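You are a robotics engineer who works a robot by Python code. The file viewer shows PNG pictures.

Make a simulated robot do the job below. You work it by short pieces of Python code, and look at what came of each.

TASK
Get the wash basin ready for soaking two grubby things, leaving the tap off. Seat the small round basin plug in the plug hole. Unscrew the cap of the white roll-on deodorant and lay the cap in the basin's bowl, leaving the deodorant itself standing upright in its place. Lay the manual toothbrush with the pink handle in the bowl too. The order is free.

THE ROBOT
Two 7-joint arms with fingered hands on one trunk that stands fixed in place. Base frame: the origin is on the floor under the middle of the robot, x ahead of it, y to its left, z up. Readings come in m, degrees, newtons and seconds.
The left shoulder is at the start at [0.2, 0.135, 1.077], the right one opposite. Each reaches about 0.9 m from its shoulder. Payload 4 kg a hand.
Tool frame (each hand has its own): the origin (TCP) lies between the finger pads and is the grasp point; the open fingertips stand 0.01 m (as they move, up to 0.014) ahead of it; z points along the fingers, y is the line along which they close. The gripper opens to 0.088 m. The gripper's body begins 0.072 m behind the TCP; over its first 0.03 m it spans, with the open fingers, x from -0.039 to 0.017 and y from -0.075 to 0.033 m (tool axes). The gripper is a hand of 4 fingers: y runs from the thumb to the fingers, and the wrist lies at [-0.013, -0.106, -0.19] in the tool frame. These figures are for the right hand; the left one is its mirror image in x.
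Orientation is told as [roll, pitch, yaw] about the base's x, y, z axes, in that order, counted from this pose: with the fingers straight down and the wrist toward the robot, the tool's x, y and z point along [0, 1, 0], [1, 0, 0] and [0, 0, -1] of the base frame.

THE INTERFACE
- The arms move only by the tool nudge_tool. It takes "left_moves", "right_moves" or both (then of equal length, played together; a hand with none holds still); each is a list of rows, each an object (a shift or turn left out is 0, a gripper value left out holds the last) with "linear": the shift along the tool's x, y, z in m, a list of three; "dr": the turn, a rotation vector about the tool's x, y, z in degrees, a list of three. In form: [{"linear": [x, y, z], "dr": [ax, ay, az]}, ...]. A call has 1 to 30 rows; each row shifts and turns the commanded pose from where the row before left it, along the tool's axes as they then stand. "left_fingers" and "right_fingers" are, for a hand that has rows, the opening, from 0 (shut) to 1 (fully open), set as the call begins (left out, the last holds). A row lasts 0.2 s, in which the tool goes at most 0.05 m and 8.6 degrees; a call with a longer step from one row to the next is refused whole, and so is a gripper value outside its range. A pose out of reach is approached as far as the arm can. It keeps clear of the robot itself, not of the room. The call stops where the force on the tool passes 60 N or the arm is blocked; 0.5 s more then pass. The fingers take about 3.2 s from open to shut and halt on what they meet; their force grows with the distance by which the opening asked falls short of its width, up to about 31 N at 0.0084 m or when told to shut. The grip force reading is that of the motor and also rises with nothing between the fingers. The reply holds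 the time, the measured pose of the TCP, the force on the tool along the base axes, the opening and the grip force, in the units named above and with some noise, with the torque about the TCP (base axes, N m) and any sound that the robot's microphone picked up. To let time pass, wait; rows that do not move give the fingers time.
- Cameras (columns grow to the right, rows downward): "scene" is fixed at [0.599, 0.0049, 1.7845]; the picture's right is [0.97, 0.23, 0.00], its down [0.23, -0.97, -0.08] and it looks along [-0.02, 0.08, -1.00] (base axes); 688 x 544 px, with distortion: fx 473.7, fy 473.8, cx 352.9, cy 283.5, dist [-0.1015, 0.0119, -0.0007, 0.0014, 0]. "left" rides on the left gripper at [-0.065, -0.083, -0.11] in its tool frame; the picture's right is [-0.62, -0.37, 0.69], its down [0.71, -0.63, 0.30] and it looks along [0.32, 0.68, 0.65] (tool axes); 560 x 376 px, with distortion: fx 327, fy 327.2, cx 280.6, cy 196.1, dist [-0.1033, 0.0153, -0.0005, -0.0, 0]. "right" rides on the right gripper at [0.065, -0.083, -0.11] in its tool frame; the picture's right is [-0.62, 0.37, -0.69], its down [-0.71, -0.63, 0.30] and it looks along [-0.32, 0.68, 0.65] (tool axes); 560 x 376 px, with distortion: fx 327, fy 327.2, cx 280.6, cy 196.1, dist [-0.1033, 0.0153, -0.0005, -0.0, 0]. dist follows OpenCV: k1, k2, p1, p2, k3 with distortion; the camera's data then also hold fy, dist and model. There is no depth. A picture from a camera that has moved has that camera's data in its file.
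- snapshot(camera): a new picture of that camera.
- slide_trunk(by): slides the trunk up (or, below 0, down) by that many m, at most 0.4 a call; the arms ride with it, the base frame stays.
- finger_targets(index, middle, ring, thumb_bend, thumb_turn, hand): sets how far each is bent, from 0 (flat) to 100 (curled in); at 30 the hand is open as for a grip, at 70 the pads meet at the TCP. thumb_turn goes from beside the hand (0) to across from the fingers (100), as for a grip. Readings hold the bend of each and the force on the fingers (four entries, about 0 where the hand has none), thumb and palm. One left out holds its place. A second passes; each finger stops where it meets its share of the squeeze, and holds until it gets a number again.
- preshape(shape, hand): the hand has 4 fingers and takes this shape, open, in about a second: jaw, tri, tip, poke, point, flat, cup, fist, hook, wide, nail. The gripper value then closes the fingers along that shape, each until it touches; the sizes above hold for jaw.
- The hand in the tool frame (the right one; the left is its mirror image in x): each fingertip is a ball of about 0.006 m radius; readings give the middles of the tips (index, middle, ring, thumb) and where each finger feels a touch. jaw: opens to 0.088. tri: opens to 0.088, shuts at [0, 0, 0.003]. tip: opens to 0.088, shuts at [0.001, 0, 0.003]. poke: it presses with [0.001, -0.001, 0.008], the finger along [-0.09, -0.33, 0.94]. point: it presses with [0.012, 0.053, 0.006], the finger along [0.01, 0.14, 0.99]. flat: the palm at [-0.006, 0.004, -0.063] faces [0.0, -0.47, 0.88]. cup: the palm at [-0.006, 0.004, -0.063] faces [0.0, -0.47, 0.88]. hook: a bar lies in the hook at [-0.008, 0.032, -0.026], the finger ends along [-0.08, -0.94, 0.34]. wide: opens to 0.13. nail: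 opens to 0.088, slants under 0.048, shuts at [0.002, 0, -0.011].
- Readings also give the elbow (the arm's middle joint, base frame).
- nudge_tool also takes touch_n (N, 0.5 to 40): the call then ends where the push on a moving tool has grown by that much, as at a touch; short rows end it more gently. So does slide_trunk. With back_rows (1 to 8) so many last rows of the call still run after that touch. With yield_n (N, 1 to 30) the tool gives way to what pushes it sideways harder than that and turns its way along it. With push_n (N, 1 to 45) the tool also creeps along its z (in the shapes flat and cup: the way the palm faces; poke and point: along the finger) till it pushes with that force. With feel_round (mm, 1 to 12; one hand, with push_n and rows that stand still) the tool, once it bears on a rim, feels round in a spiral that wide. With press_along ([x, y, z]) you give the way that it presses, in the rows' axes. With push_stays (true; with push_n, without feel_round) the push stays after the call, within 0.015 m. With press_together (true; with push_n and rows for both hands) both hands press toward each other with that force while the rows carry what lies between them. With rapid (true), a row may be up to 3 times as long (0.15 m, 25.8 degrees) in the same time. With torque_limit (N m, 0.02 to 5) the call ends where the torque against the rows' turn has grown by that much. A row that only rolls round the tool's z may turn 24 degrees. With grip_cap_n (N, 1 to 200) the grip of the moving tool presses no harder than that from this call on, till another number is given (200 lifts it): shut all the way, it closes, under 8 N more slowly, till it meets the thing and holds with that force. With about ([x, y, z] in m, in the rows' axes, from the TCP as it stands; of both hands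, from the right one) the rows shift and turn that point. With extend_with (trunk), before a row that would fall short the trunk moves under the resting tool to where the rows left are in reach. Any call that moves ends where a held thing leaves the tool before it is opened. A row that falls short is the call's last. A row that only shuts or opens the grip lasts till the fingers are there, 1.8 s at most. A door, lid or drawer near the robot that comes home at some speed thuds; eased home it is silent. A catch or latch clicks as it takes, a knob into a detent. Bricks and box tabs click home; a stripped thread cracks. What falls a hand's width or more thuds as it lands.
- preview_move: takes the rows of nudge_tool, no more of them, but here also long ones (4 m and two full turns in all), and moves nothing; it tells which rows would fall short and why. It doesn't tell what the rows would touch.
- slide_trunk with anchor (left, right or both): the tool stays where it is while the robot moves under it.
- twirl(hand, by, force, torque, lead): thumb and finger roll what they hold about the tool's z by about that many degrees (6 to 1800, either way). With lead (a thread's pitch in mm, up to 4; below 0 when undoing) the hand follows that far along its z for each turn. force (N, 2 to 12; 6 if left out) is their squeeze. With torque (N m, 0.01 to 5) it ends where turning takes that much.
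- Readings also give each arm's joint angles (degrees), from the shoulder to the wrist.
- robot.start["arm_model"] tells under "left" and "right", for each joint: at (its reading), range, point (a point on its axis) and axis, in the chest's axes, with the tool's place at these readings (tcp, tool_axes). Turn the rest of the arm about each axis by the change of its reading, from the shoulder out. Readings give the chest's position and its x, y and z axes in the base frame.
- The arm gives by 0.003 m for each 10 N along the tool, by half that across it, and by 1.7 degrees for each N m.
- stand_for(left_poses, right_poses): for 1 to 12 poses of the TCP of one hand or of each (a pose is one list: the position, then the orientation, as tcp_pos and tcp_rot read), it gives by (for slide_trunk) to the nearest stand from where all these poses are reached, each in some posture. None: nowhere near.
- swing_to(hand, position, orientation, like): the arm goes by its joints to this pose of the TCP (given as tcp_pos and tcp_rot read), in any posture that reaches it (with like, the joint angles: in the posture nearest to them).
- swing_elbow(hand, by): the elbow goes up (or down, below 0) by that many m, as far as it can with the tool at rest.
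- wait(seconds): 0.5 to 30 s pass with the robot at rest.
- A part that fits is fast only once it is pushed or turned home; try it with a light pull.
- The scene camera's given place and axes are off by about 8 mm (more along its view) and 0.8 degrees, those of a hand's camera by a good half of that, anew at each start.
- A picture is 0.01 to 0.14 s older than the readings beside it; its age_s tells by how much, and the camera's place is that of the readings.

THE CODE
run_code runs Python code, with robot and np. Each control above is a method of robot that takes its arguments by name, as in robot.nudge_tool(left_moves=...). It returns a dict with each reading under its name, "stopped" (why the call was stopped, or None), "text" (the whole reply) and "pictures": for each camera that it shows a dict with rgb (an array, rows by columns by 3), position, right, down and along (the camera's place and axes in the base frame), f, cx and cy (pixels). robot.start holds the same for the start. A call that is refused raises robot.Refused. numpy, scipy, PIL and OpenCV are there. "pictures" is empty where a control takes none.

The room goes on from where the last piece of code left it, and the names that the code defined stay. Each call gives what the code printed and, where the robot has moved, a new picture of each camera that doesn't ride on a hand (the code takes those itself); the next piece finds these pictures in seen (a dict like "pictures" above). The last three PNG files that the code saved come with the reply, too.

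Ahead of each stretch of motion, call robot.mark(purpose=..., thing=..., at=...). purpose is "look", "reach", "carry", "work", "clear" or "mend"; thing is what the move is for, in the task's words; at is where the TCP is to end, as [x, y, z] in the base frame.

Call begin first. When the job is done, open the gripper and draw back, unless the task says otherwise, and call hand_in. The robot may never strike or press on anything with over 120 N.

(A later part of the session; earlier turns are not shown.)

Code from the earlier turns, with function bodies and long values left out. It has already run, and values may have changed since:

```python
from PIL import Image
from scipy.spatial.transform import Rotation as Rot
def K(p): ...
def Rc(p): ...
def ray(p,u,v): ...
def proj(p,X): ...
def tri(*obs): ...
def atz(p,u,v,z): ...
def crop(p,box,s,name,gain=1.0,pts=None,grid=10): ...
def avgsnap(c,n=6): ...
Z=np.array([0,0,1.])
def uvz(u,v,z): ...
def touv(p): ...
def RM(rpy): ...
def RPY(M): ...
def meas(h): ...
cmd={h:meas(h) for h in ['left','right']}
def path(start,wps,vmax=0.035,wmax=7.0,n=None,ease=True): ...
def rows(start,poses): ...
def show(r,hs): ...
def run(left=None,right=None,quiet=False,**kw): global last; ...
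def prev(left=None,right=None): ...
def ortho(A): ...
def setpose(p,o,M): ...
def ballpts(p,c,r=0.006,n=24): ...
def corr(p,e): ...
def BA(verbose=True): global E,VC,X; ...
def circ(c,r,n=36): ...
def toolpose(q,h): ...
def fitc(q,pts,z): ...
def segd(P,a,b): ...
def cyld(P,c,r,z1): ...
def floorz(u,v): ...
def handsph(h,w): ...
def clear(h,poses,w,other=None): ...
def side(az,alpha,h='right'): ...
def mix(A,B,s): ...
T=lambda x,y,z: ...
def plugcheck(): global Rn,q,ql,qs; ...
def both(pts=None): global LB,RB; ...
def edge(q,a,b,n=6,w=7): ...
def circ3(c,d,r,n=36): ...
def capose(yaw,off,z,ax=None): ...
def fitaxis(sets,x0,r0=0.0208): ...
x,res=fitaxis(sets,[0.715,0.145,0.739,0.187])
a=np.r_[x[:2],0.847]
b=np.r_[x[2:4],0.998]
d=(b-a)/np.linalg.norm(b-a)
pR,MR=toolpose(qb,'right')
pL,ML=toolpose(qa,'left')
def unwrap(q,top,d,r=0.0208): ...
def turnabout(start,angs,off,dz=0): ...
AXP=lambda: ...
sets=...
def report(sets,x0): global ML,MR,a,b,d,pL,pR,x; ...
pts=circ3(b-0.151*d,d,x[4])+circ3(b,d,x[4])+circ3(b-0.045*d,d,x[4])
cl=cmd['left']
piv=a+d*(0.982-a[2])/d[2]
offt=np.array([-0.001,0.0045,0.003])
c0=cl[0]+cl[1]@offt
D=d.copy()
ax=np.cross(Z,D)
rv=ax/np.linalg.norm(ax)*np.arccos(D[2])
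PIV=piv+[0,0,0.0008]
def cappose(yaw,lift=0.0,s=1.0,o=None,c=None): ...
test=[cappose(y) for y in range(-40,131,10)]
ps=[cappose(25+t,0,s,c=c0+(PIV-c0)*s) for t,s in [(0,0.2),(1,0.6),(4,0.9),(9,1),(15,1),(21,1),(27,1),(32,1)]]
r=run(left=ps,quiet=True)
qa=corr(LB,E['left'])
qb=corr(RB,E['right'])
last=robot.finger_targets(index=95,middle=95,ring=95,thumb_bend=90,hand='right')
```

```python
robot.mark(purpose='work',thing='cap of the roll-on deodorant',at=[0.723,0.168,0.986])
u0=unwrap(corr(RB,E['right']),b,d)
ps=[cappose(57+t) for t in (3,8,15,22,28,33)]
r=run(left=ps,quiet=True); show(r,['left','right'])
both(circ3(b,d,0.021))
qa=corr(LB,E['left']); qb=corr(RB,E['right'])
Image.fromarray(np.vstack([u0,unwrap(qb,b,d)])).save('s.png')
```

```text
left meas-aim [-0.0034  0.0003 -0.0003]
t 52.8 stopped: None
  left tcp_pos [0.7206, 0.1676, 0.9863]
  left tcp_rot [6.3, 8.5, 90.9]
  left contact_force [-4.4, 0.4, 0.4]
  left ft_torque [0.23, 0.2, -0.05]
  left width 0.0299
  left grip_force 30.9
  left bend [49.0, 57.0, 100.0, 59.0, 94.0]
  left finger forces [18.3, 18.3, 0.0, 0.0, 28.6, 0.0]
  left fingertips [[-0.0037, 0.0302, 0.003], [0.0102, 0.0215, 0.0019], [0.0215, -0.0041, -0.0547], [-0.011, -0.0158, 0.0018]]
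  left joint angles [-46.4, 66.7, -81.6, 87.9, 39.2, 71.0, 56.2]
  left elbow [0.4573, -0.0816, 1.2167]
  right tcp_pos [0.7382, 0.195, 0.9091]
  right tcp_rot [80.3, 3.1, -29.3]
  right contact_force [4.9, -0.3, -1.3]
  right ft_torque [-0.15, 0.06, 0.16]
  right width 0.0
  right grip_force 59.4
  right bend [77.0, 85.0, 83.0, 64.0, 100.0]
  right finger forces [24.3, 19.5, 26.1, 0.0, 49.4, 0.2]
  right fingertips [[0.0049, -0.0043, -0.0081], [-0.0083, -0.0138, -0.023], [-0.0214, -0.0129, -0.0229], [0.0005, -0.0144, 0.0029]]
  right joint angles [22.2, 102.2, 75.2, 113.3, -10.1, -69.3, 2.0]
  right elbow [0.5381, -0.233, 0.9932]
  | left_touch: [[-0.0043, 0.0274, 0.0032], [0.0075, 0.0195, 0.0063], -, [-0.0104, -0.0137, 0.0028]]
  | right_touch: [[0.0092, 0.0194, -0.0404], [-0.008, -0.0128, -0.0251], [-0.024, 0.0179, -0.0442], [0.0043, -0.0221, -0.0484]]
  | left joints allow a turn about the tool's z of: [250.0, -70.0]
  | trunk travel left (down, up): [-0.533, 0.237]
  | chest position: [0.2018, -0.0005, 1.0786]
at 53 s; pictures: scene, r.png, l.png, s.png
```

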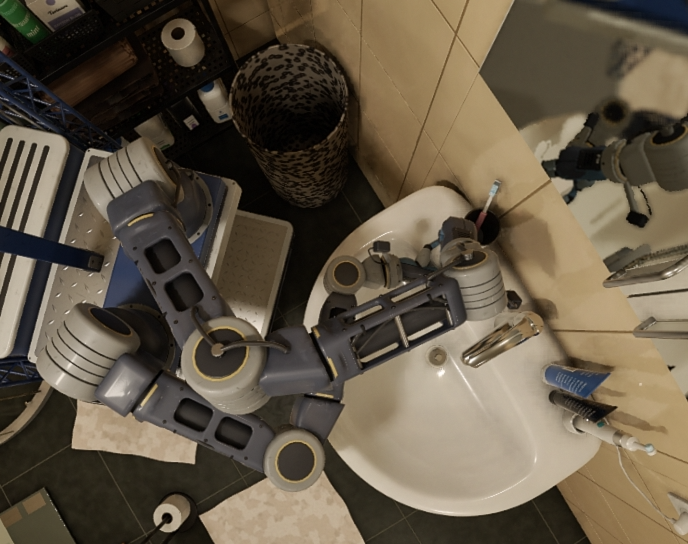

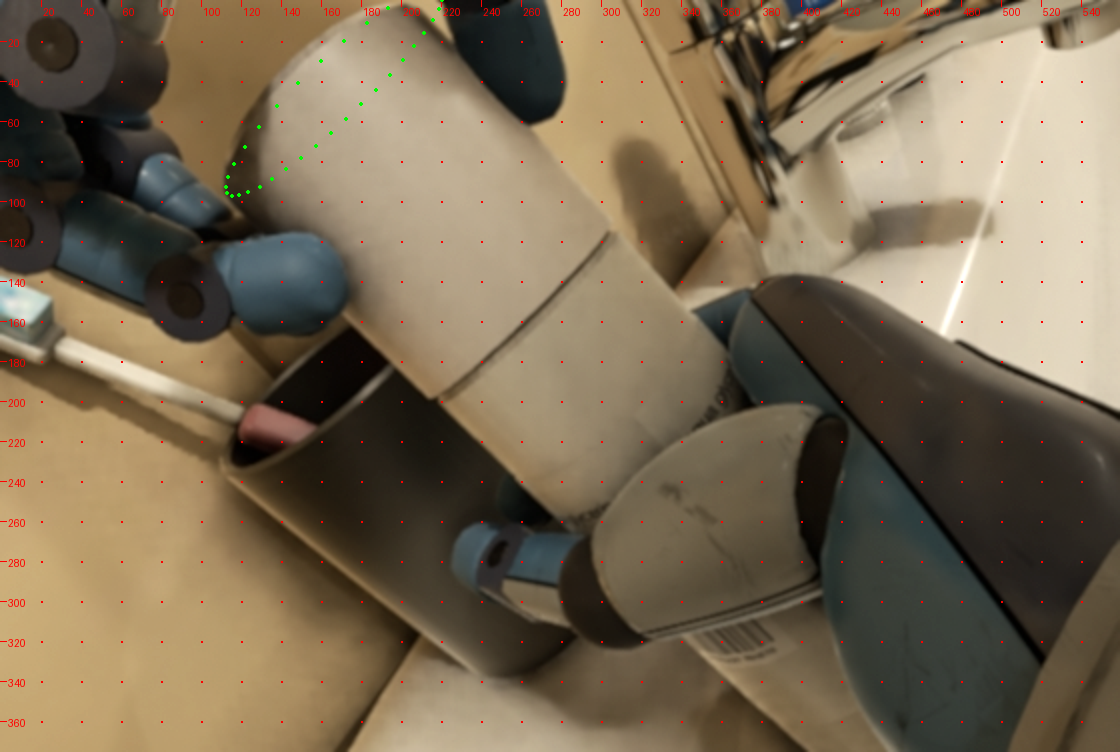

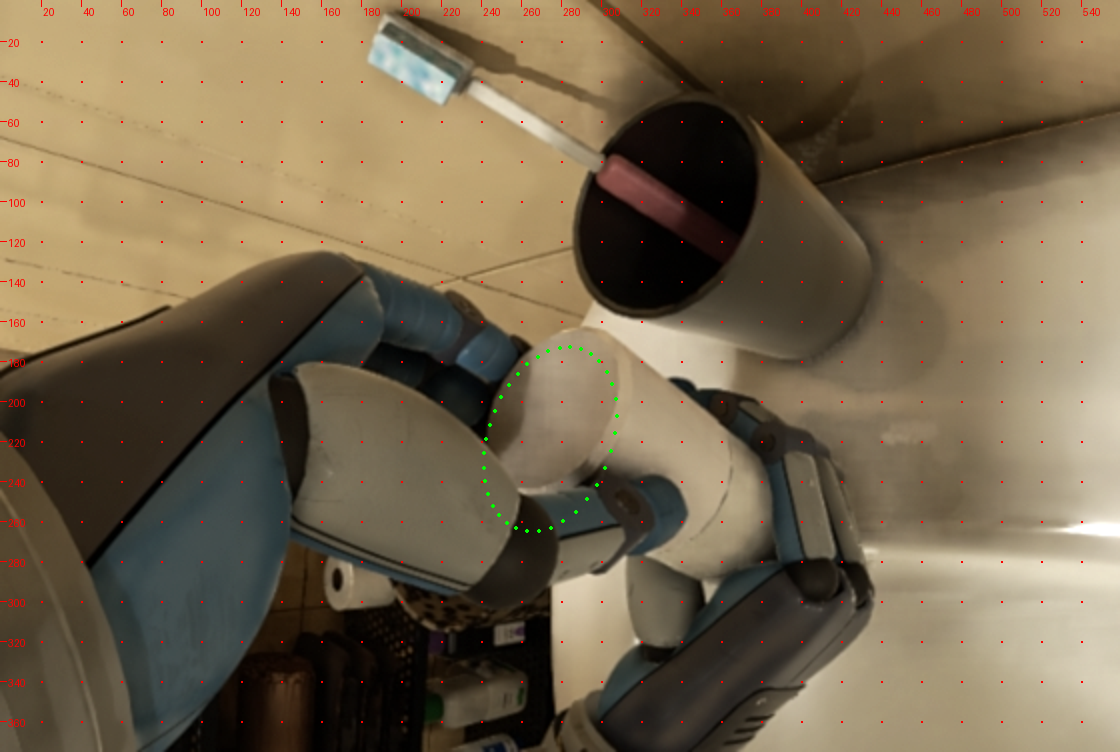

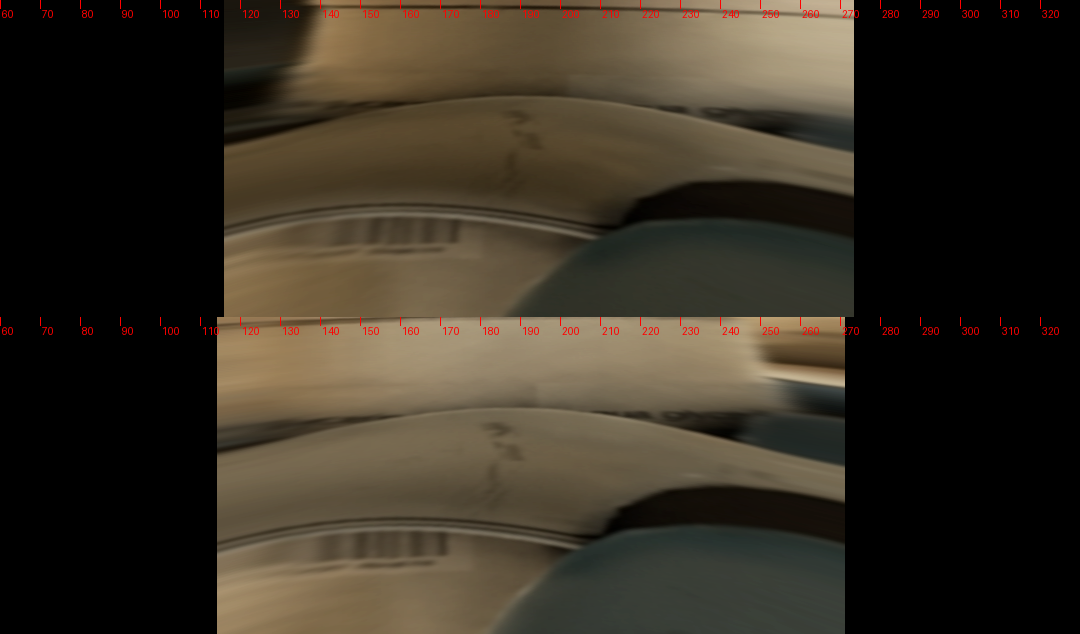

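```python
LD,RD=LB,RB
sets=[(qb,edge(qb,(178,161),(275,254),8,4)),(qb,edge(qb,(272,73),(362,175),8,4)),(qb,edge(qb,(348,323),(398,370),4,4)),(qa,edge(qa,(315,173),(360,213),6,4)),(qa,edge(qa,(328,280),(345,287),3,3))]
report(sets,[0.711,0.15,0.726,0.172])
pts=circ3(b-0.151*d,d,x[4])+circ3(b,d,x[4])+circ3(b-0.045*d,d,x[4])
crop(qb,(100,0,450,376),3,'r.png',1.3,grid=20,pts=pts); crop(qa,(220,140,440,330),4,'l.png',1.2,grid=20,pts=pts)
crop(qa,(170,0,390,170),5,'s.png',1.3,pts=[X['pink'],X['head']]+circ(X['cup'],0.034))
```

```text
[0.6952 0.144  0.7328 0.1784 0.0206] [ 0.0001  0.0001  0.0001 -0.0006 -0.0005 -0.0005 -0.0001 -0.0001  0.0003 -0.0002 -0.0002 -0.0009 -0.0001 -0.0002 -0.0001 -0.0003  0.0001  0.0001  0.0001
 -0.0001 -0.0006 -0.0004  0.001   0.0001  0.0003  0.0001  0.0003  0.0004  0.0001 -0.0007]
tilt 18.657989645517482 [0.236  0.216  0.9474] az 42.4756927032646
in right: dir [0.9891 0.0486 0.1391] at x=0 [ 0.     -0.0039 -0.0439]
in left: dir [-0.1296  0.0678 -0.9892] at z=.003 [-0.0096  0.0086  0.003 ]
left [0.7196 0.1666 0.987 ] [0.724  0.1673 0.9866] right [0.737  0.196  0.9097] [0.7372 0.196  0.911 ]
at 53 s; pictures: r.png, l.png, s.png
```

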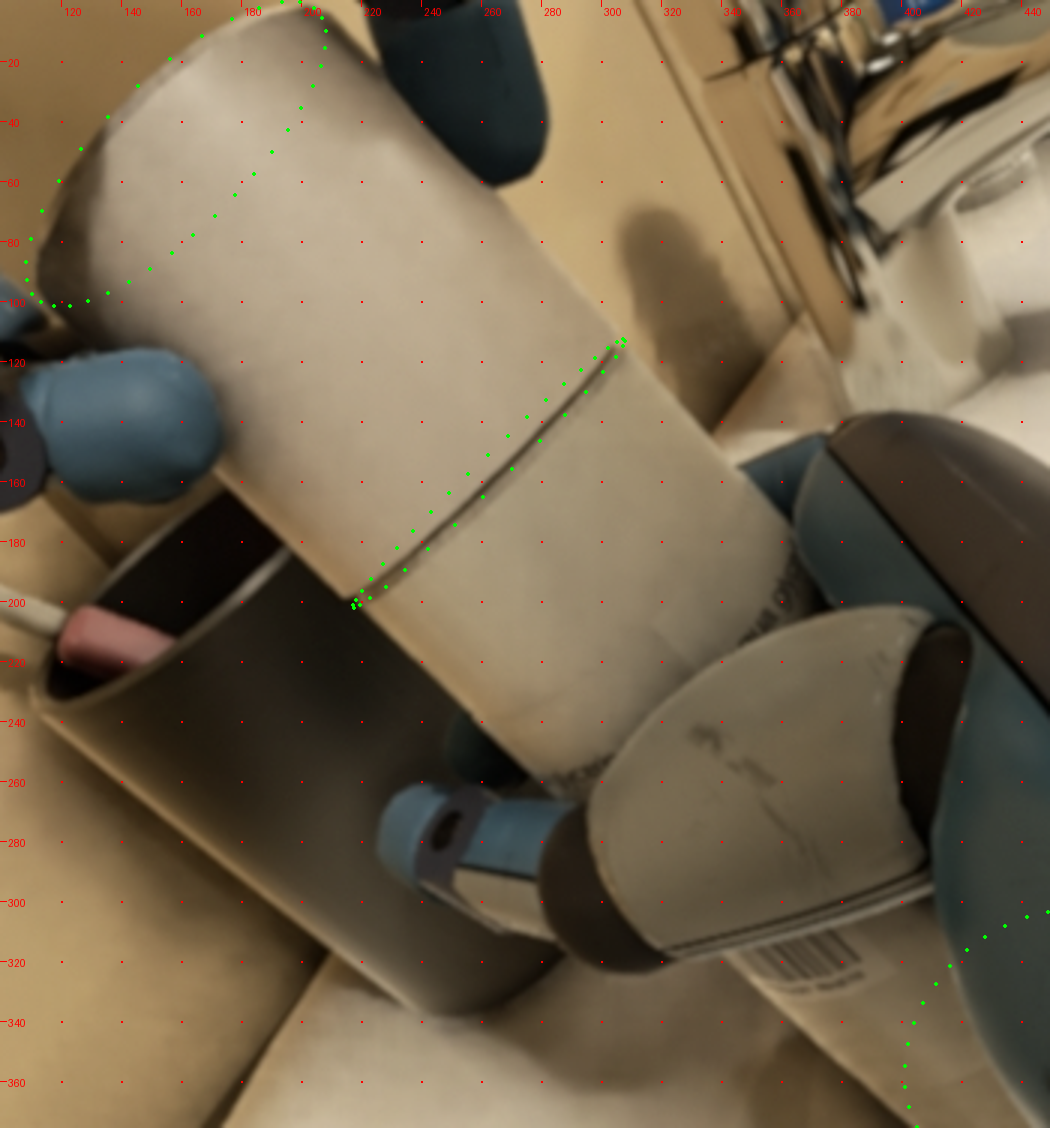

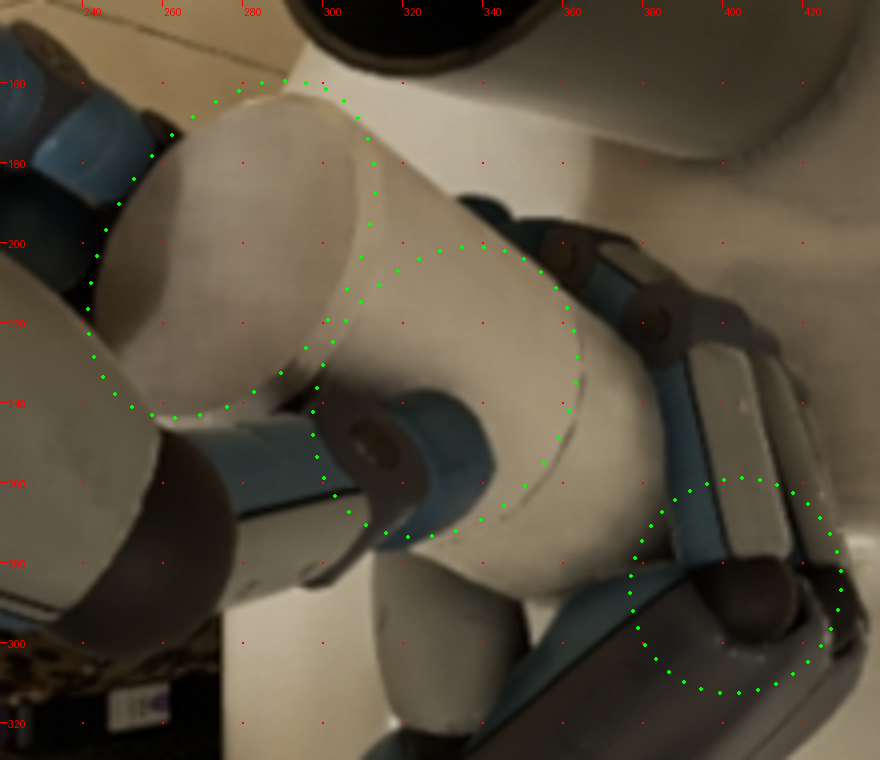

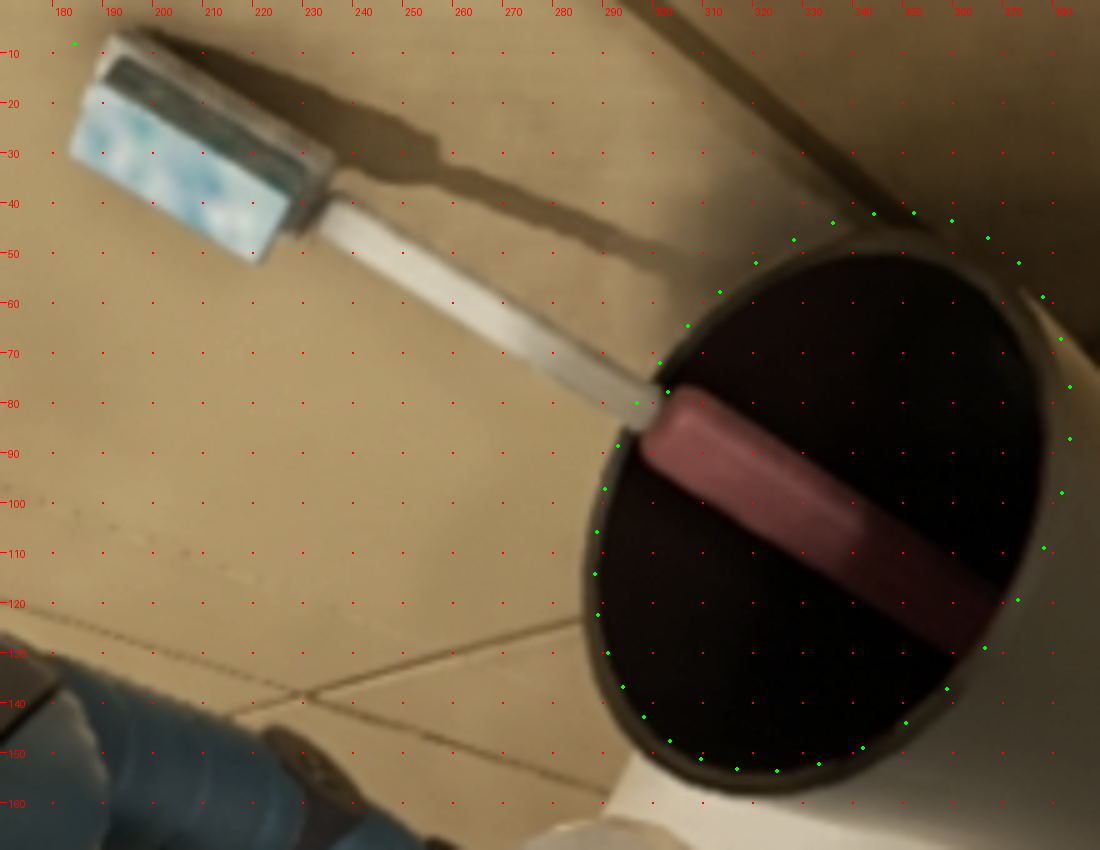

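```python
robot.mark(purpose='mend',thing='roll-on deodorant',at=[0.737,0.183,0.984])
cmd['left']=(np.array([0.7222,0.167,0.9865]),cmd['left'][1])
D=d.copy(); ax=np.cross(Z,D); rv=ax/np.linalg.norm(ax)*np.arccos(D[2])
PIV=b-0.018*d+[-0.0007,-0.0005,0]; offt=np.array([0,0,0.003])
g1=cappose(88,s=0.8); g2=cappose(52)
ps=[cmd['left']]+path(cmd['left'],[g1],n=3)+path(g1,[g2],n=6)
clear('left',ps,0.056,('right',[cmd['right']],0.004))
r=run(left=ps,left_fingers=0.62,quiet=True); show(r,['left','right'])
both(circ3(b,d,0.021)+circ3(b-0.045*d,d,0.021))
```

```text
left {'wall': (0.06, 'fing', 9), 'basin': (0.117, 'tip', 9), 'spout': (0.151, 'ttip', 1), 'lever': (0.106, 'cam', 3), 'tap': (0.096, 'cam', 3), 'deo': (-0.009, 'tip', 0), 'cup': (0.013, 'tip', 8), 'brush': (0.045, 'fing', 9), 'plug': (0.293, 'ttip', 0), 'other': (0.041, 'ttip', 3)}
left meas-aim [-0.0009 -0.0017  0.0014]
t 56.1 stopped: None
  left tcp_pos [0.7277, 0.1729, 0.9852]
  left tcp_rot [3.6, 18.4, 52.8]
  left contact_force [0.5, -0.2, 0.0]
  left ft_torque [0.0, -0.01, 0.0]
  left width 0.0544
  left grip_force 0.1
  left bend [45.0, 45.0, 95.0, 45.0, 99.0]
  left finger forces [0.0, 0.0, 0.0, 0.1, 0.0, 0.0]
  left fingertips [[-0.0071, 0.0331, 0.0029], [0.0067, 0.0336, 0.0028], [0.0205, -0.0059, -0.0471], [0.0002, -0.0339, 0.0016]]
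  left joint angles [-40.9, 52.4, -68.4, 94.8, 43.0, 52.7, 15.9]
  left elbow [0.4459, -0.0299, 1.2895]
  right tcp_pos [0.7347, 0.1966, 0.9116]
  right tcp_rot [80.8, 3.0, -29.5]
  right contact_force [0.2, 0.1, -1.6]
  right ft_torque [0.03, -0.02, -0.01]
  right width 0.0
  right grip_force 60.8
  right bend [77.0, 85.0, 83.0, 64.0, 100.0]
  right finger forces [24.5, 19.6, 26.2, 0.0, 52.3, 0.2]
  right fingertips [[0.0049, -0.0043, -0.0081], [-0.0083, -0.0138, -0.023], [-0.0214, -0.0129, -0.0229], [0.0005, -0.0144, 0.0029]]
  right joint angles [22.2, 102.5, 75.2, 113.4, -10.8, -69.8, 2.3]
  right elbow [0.5377, -0.2338, 0.9938]
  | right_touch: [[0.0094, 0.0186, -0.0408], [-0.0075, -0.0131, -0.0242], [-0.0233, 0.0177, -0.0437], [0.0044, -0.0219, -0.0488]]
  | left joints allow a turn about the tool's z of: [170.0, -80.0]
  | trunk travel left (down, up): [-0.534, 0.236]
  | chest position: [0.2018, -0.0004, 1.0789]
at 56 s; pictures: scene, r.png, l.png
```

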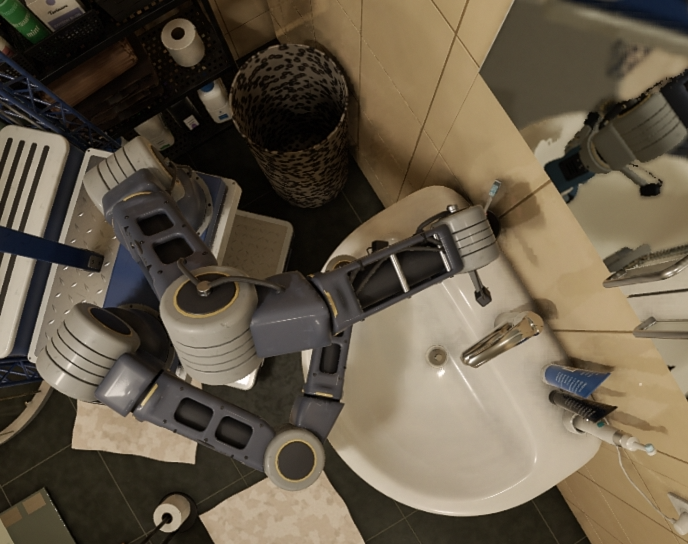

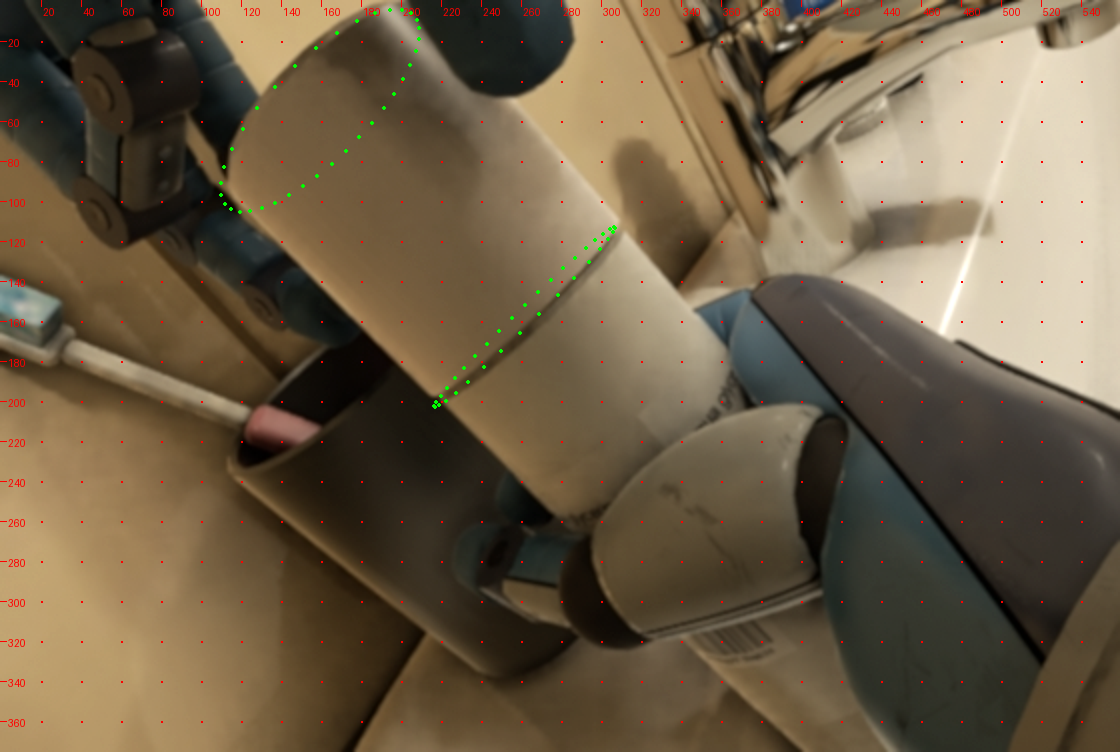

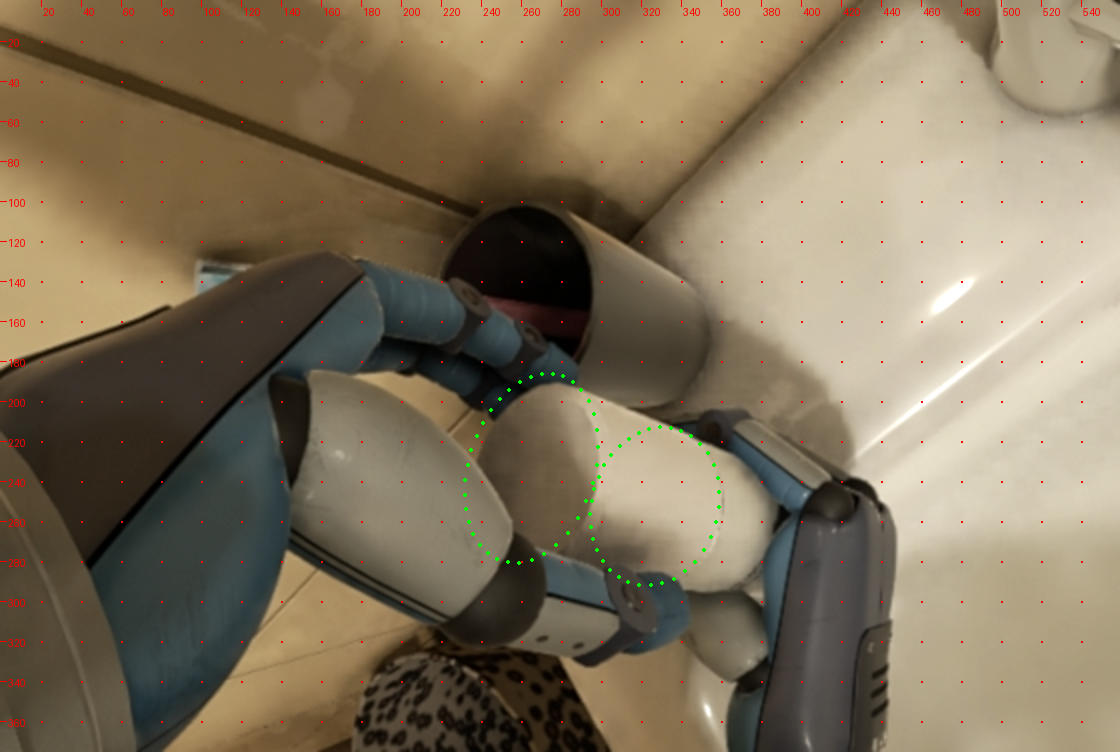

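```python
r=run(left=[cmd['left']]*2,left_fingers=0.0,grip_cap_n=20,quiet=True); show(r,['left','right'])
```

```text
left meas-aim [-0.001  -0.0014  0.0014]
t 58.0 stopped: None
  left tcp_pos [0.7276, 0.1732, 0.9852]
  left tcp_rot [3.4, 18.4, 52.9]
  left contact_force [-0.9, 0.4, -1.2]
  left ft_torque [0.04, 0.01, 0.0]
  left width 0.0359
  left grip_force 14.4
  left bend [55.0, 55.0, 99.0, 55.0, 100.0]
  left finger forces [6.2, 5.5, 0.0, 0.1, 11.8, 0.0]
  left fingertips [[-0.0064, 0.0218, 0.0026], [0.007, 0.0218, 0.0036], [0.021, -0.0055, -0.0521], [0.0012, -0.0269, 0.0022]]
  left joint angles [-40.9, 52.4, -68.4, 94.9, 43.0, 52.6, 16.0]
  left elbow [0.4439, -0.0318, 1.2878]
  right tcp_pos [0.7349, 0.1968, 0.9116]
  right tcp_rot [80.7, 3.1, -29.4]
  right contact_force [0.2, 0.2, -0.3]
  right ft_torque [-0.01, 0.07, 0.04]
  right width 0.0
  right grip_force 60.9
  right bend [77.0, 85.0, 83.0, 64.0, 100.0]
  right finger forces [24.6, 19.7, 25.3, 0.1, 51.4, 0.1]
  right fingertips [[0.0049, -0.0043, -0.0081], [-0.0083, -0.0138, -0.023], [-0.0214, -0.0129, -0.0229], [0.0005, -0.0144, 0.0029]]
  right joint angles [22.2, 102.4, 75.2, 113.4, -10.6, -69.7, 2.2]
  right elbow [0.5379, -0.2348, 0.9914]
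  | left_mean force: [-0.3, -0.35, 0.08]
  | left_touch: [[-0.0056, 0.0182, 0.0033], [0.0046, 0.0181, 0.0026], -, [-0.0016, -0.0232, 0.0017]]
  | right_mean force: [0.28, 0.4, -0.98]
  | right_touch: [[0.0097, 0.0187, -0.0418], [-0.0085, -0.0122, -0.0253], [-0.0239, 0.0178, -0.0436], [0.0039, -0.0224, -0.0476]]
  | left joints allow a turn about the tool's z of: [170.0, -80.0]
  | trunk travel left (down, up): [-0.534, 0.236]
  | chest position: [0.2018, -0.0004, 1.0789]
at 58 s; pictures: scene
```

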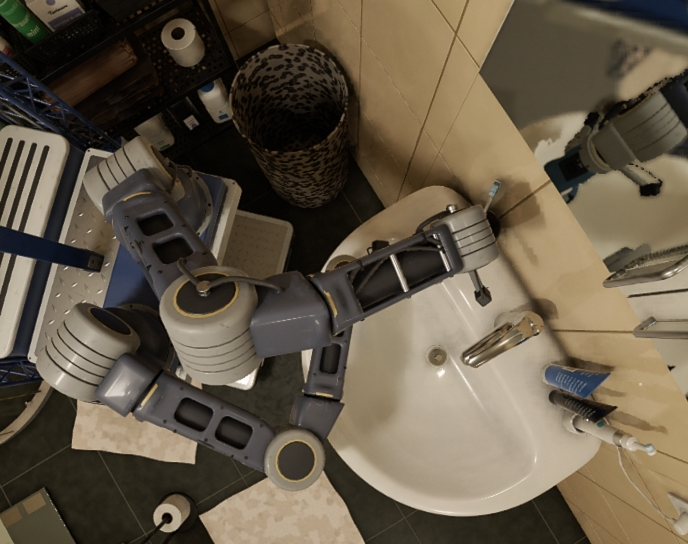

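```python
p,M=cmd['right']; p=np.array([0.7357,0.1963,0.9113]); cmd['right']=(p,M)
ps=[(p-s*M[:,2],M) for s in (0,0,0.001,0.002,0.004,0.006,0.008,0.010)]
r=run(right=ps,right_fingers=0.72,quiet=True); show(r,['left','right'])
both(circ3(b,d,0.021)+circ3(b-0.045*d,d,0.021)+circ(X['cup'],0.034))
```

```text
right meas-aim [ 0.0001 -0.0014 -0.0006]
t 60.9 stopped: None
  left tcp_pos [0.7278, 0.1729, 0.9849]
  left tcp_rot [3.5, 18.4, 52.9]
  left contact_force [0.5, -0.2, 0.5]
  left ft_torque [0.0, 0.0, 0.01]
  left width 0.0334
  left grip_force 19.8
  left bend [55.0, 56.0, 100.0, 55.0, 100.0]
  left finger forces [9.1, 8.3, 0.0, 0.1, 16.4, 0.1]
  left fingertips [[-0.0069, 0.0236, 0.0032], [0.0075, 0.022, 0.0033], [0.0205, -0.0038, -0.0548], [-0.0002, -0.0264, 0.0023]]
  left joint angles [-40.9, 52.5, -68.4, 94.9, 43.0, 52.6, 16.1]
  left elbow [0.4439, -0.0318, 1.2878]
  right tcp_pos [0.731, 0.1863, 0.9123]
  right tcp_rot [80.7, 3.1, -29.6]
  right contact_force [0.6, -0.5, -1.0]
  right ft_torque [0.01, 0.02, -0.01]
  right width 0.0622
  right grip_force 0.0
  right bend [41.0, 42.0, 41.0, 42.0, 99.0]
  right finger forces [0.0, 0.0, 0.0, 0.0, 0.0, 0.0]
  right fingertips [[0.005, 0.0369, 0.0025], [-0.0094, 0.0375, 0.002], [-0.0236, 0.0378, -0.0003], [-0.0003, -0.0394, 0.0016]]
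  right joint angles [23.7, 102.2, 74.7, 115.4, -10.9, -70.2, 2.2]
  right elbow [0.5311, -0.2402, 0.9955]
  | left_touch: [[-0.006, 0.0206, 0.0035], [0.0077, 0.0185, 0.003], -, [-0.0015, -0.0216, 0.0026]]
  | right joints allow a turn about the tool's z of: [200.0, -230.0]
  | trunk travel left (down, up): [-0.534, 0.236]
  | chest position: [0.2018, -0.0004, 1.0789]
at 61 s; pictures: scene, r.png, l.png
```

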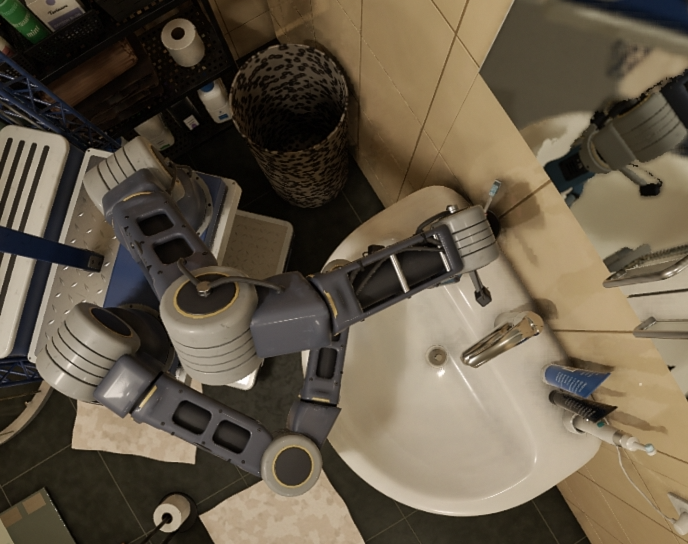

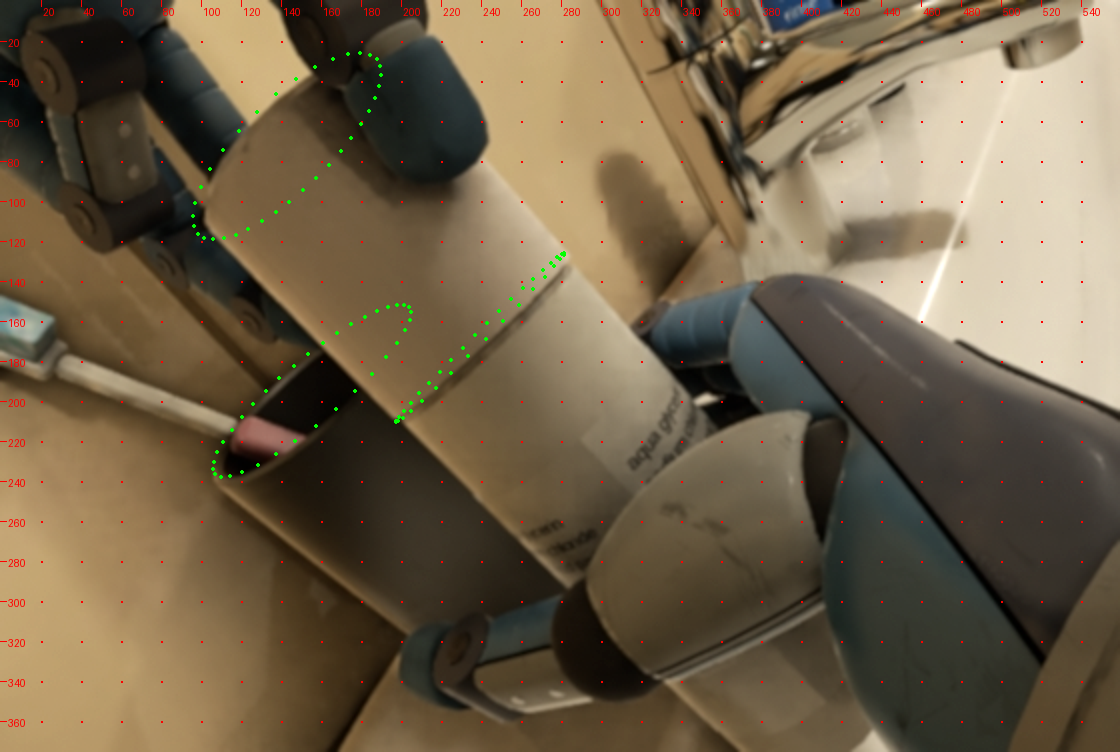

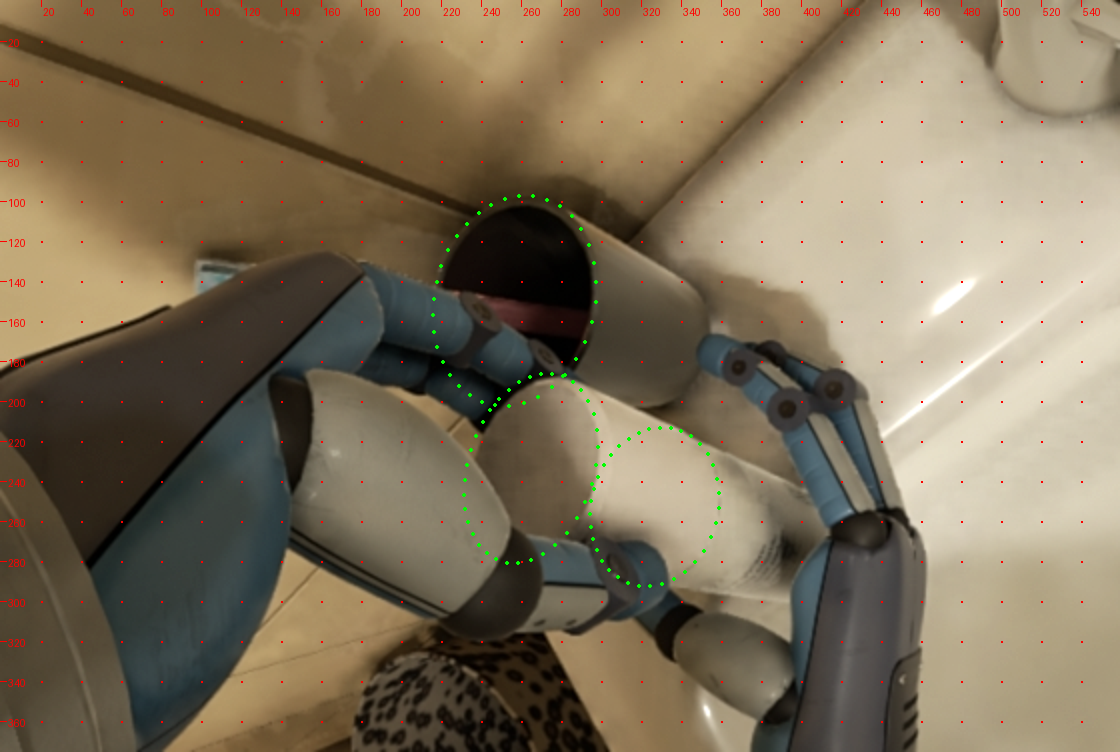

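```python
qa=corr(LB,E['left']); qb=corr(RB,E['right'])
sets=[(qb,edge(qb,(110,121),(280,287),8,4)),(qb,edge(qb,(250,90),(335,188),8,4)),(qb,edge(qb,(338,342),(368,371),3,4)),(qa,edge(qa,(290,192),(390,240),6,4)),(qa,edge(qa,(340,293),(385,298),4,3))]
report(sets,[0.697,0.145,0.732,0.177])
pts=circ3(b-0.152*d,d,x[4])+circ3(b,d,x[4])+circ3(b-0.045*d,d,x[4])
crop(qb,(80,0,450,376),3,'r.png',1.3,grid=20,pts=pts); crop(qa,(220,140,440,330),4,'l.png',1.2,grid=20,pts=pts)
Image.fromarray(np.vstack([unwrap(VC['LA'],X['cap'],Z),unwrap(qb,b,d),unwrap(qa,b,d)])).save('s.png')
```

```text
[0.6974 0.1493 0.7322 0.176  0.0209] [ 0.0003  0.0003  0.0003  0.0004 -0.0003 -0.0003  0.      0.0001  0.0005  0.0005  0.0005 -0.001  -0.0001 -0.0001  0.0002  0.0003  0.0001  0.0002 -0.0002
  0.0003  0.0002  0.0001 -0.0006 -0.0004 -0.0005 -0.0004  0.      0.0001 -0.0025  0.0002]
tilt 16.211581284425517 [0.2214 0.1701 0.9602] az 37.532049614883974
in right: dir [0.9937 0.0577 0.0966] at x=0 [ 0.     -0.0026 -0.0295]
in left: dir [-0.0141 -0.0455 -0.9989] at z=.003 [-0.0003 -0.0003  0.003 ]
left [0.7289 0.174  0.9834] [0.7286 0.1746 0.9838] right [0.7299 0.1858 0.9118] [0.7309 0.1877 0.9129]
at 61 s; pictures: r.png, l.png, s.png
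```

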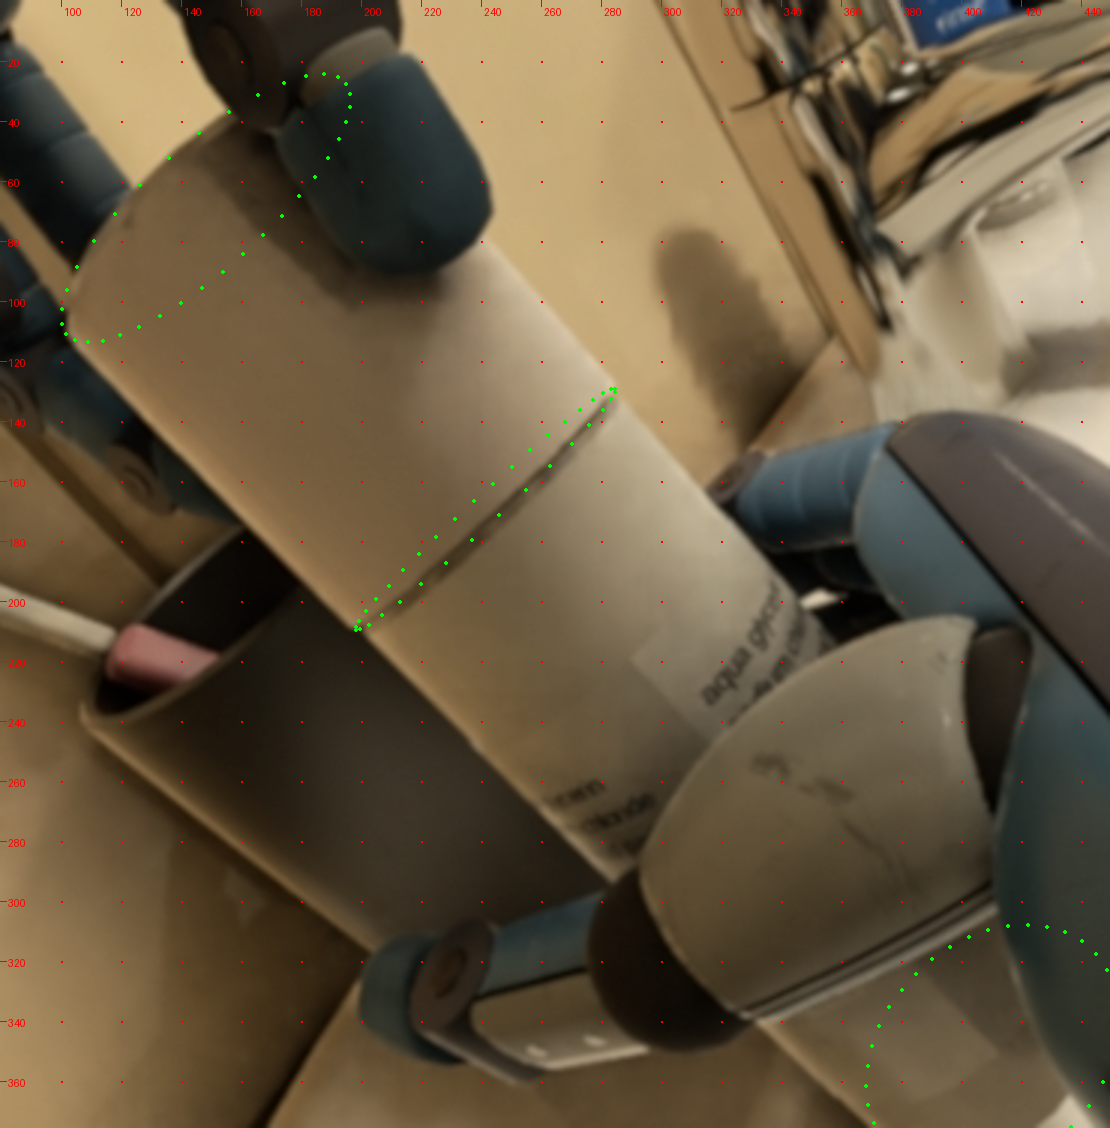

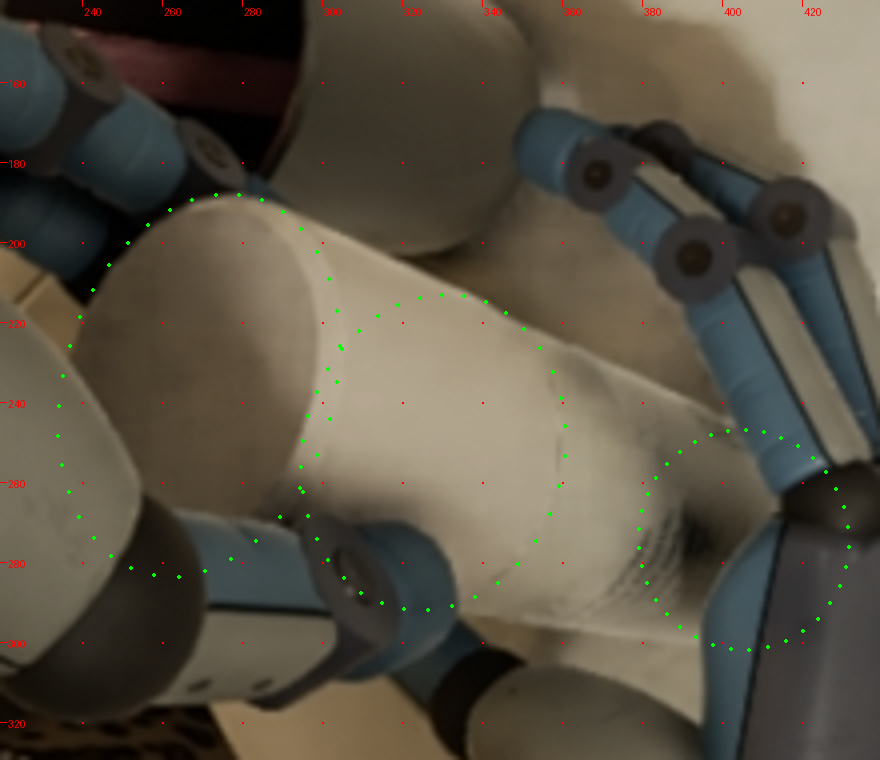

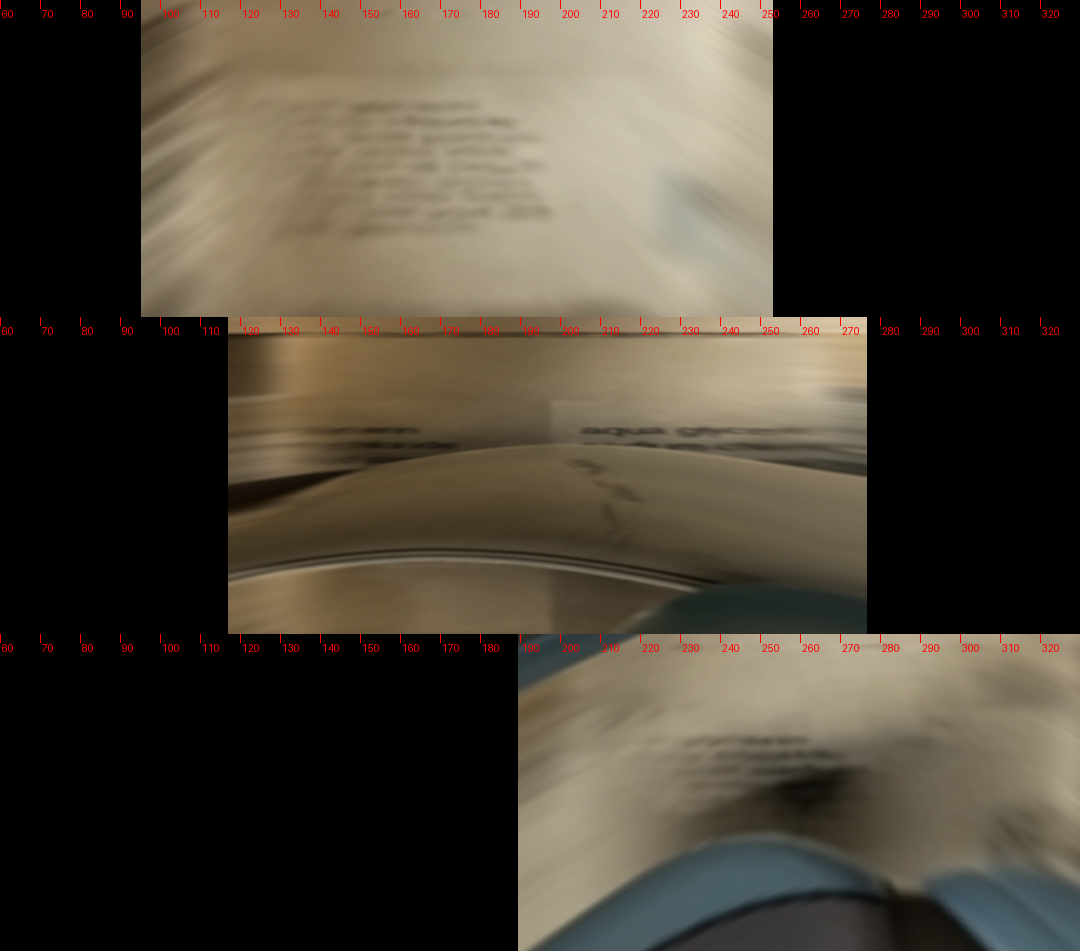

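```python
cl=cmd['left']; piv=cl[0]+cl[1]@np.array([0,-0.0008,0.003])
AX=np.array([0.7365,0.1832,0]); ax=np.cross(d,Z); rv2=ax/np.linalg.norm(ax)*np.arccos(d[2])
n=13; w=np.ones(n); w[0]=w[-1]=.4; w[1]=w[-2]=.8; ss=np.cumsum(w)/w.sum(); pl=[]
for s in ss:
    Q=Rot.from_rotvec(rv2*s).as_matrix()@Rot.from_rotvec(d*np.radians(-85*s)).as_matrix()
    c=piv+(AX-[piv[0],piv[1],0])*s+[0,0,0.004*s+0.006*np.sin(np.pi*s)]
    pl.append((c+Q@(cl[0]-piv),Q@cl[1]))
cmd['right']=(np.array([0.7303,0.1862,0.912]),cmd['right'][1])
MH=side(60,9); HOLD=(AX+[0,0,0.9105]-MH@np.array([0,-0.001,0.0015]),MH); print(HOLD[0],RPY(pl[-1][1]),pl[-1][0])
pr=path(cmd['right'],[HOLD],n=n)
clear('left',pl,0.036,('right',pr,0.062)); clear('right',pr,0.058)
r=run(left=pl,right=pr,right_fingers=0.66,quiet=True); print(r['stopped'],r['left_contact_force'],r['right_finger forces'])
both(circ(AX+[0,0,1.002],0.021)+circ(AX+[0,0,0.957],0.021)+circ(AX+[0,0,0.85],0.0205))
```

```text
[0.7366 0.1814 0.9107] [ -0.9466   2.6966 -33.2481] [0.7373 0.1827 0.9882]
left {'wall': (0.05, 'fing', 6), 'basin': (0.121, 'tip', 0), 'spout': (0.15, 'fing', 12), 'lever': (0.129, 'fing', 12), 'tap': (0.116, 'fing', 10), 'deo': (-0.017, 'tip', 0), 'cup': (0.022, 'tip', 0), 'brush': (0.044, 'fing', 3), 'plug': (0.301, 'tip', 12), 'other': (0.05, 'ttip', 0)}
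right {'wall': (0.088, 'tip', 7), 'basin': (0.024, 'wrist', 12), 'spout': (0.109, 'fing', 12), 'lever': (0.122, 'fing', 11), 'tap': (0.109, 'fing', 12), 'deo': (-0.001, 'tip', 0), 'cup': (0.019, 'tip', 1), 'brush': (0.082, 'tip', 1), 'plug': (0.199, 'fing', 12)}
left meas-aim [ 0.0005 -0.0018 -0.0003]
right meas-aim [ 0.0019 -0.0004  0.0001]
None [-0.1, -0.8, -0.9] [0.1, 0.0, 0.0, 0.0, 0.0, 0.0]
at 64 s; pictures: scene, r.png, l.png
```

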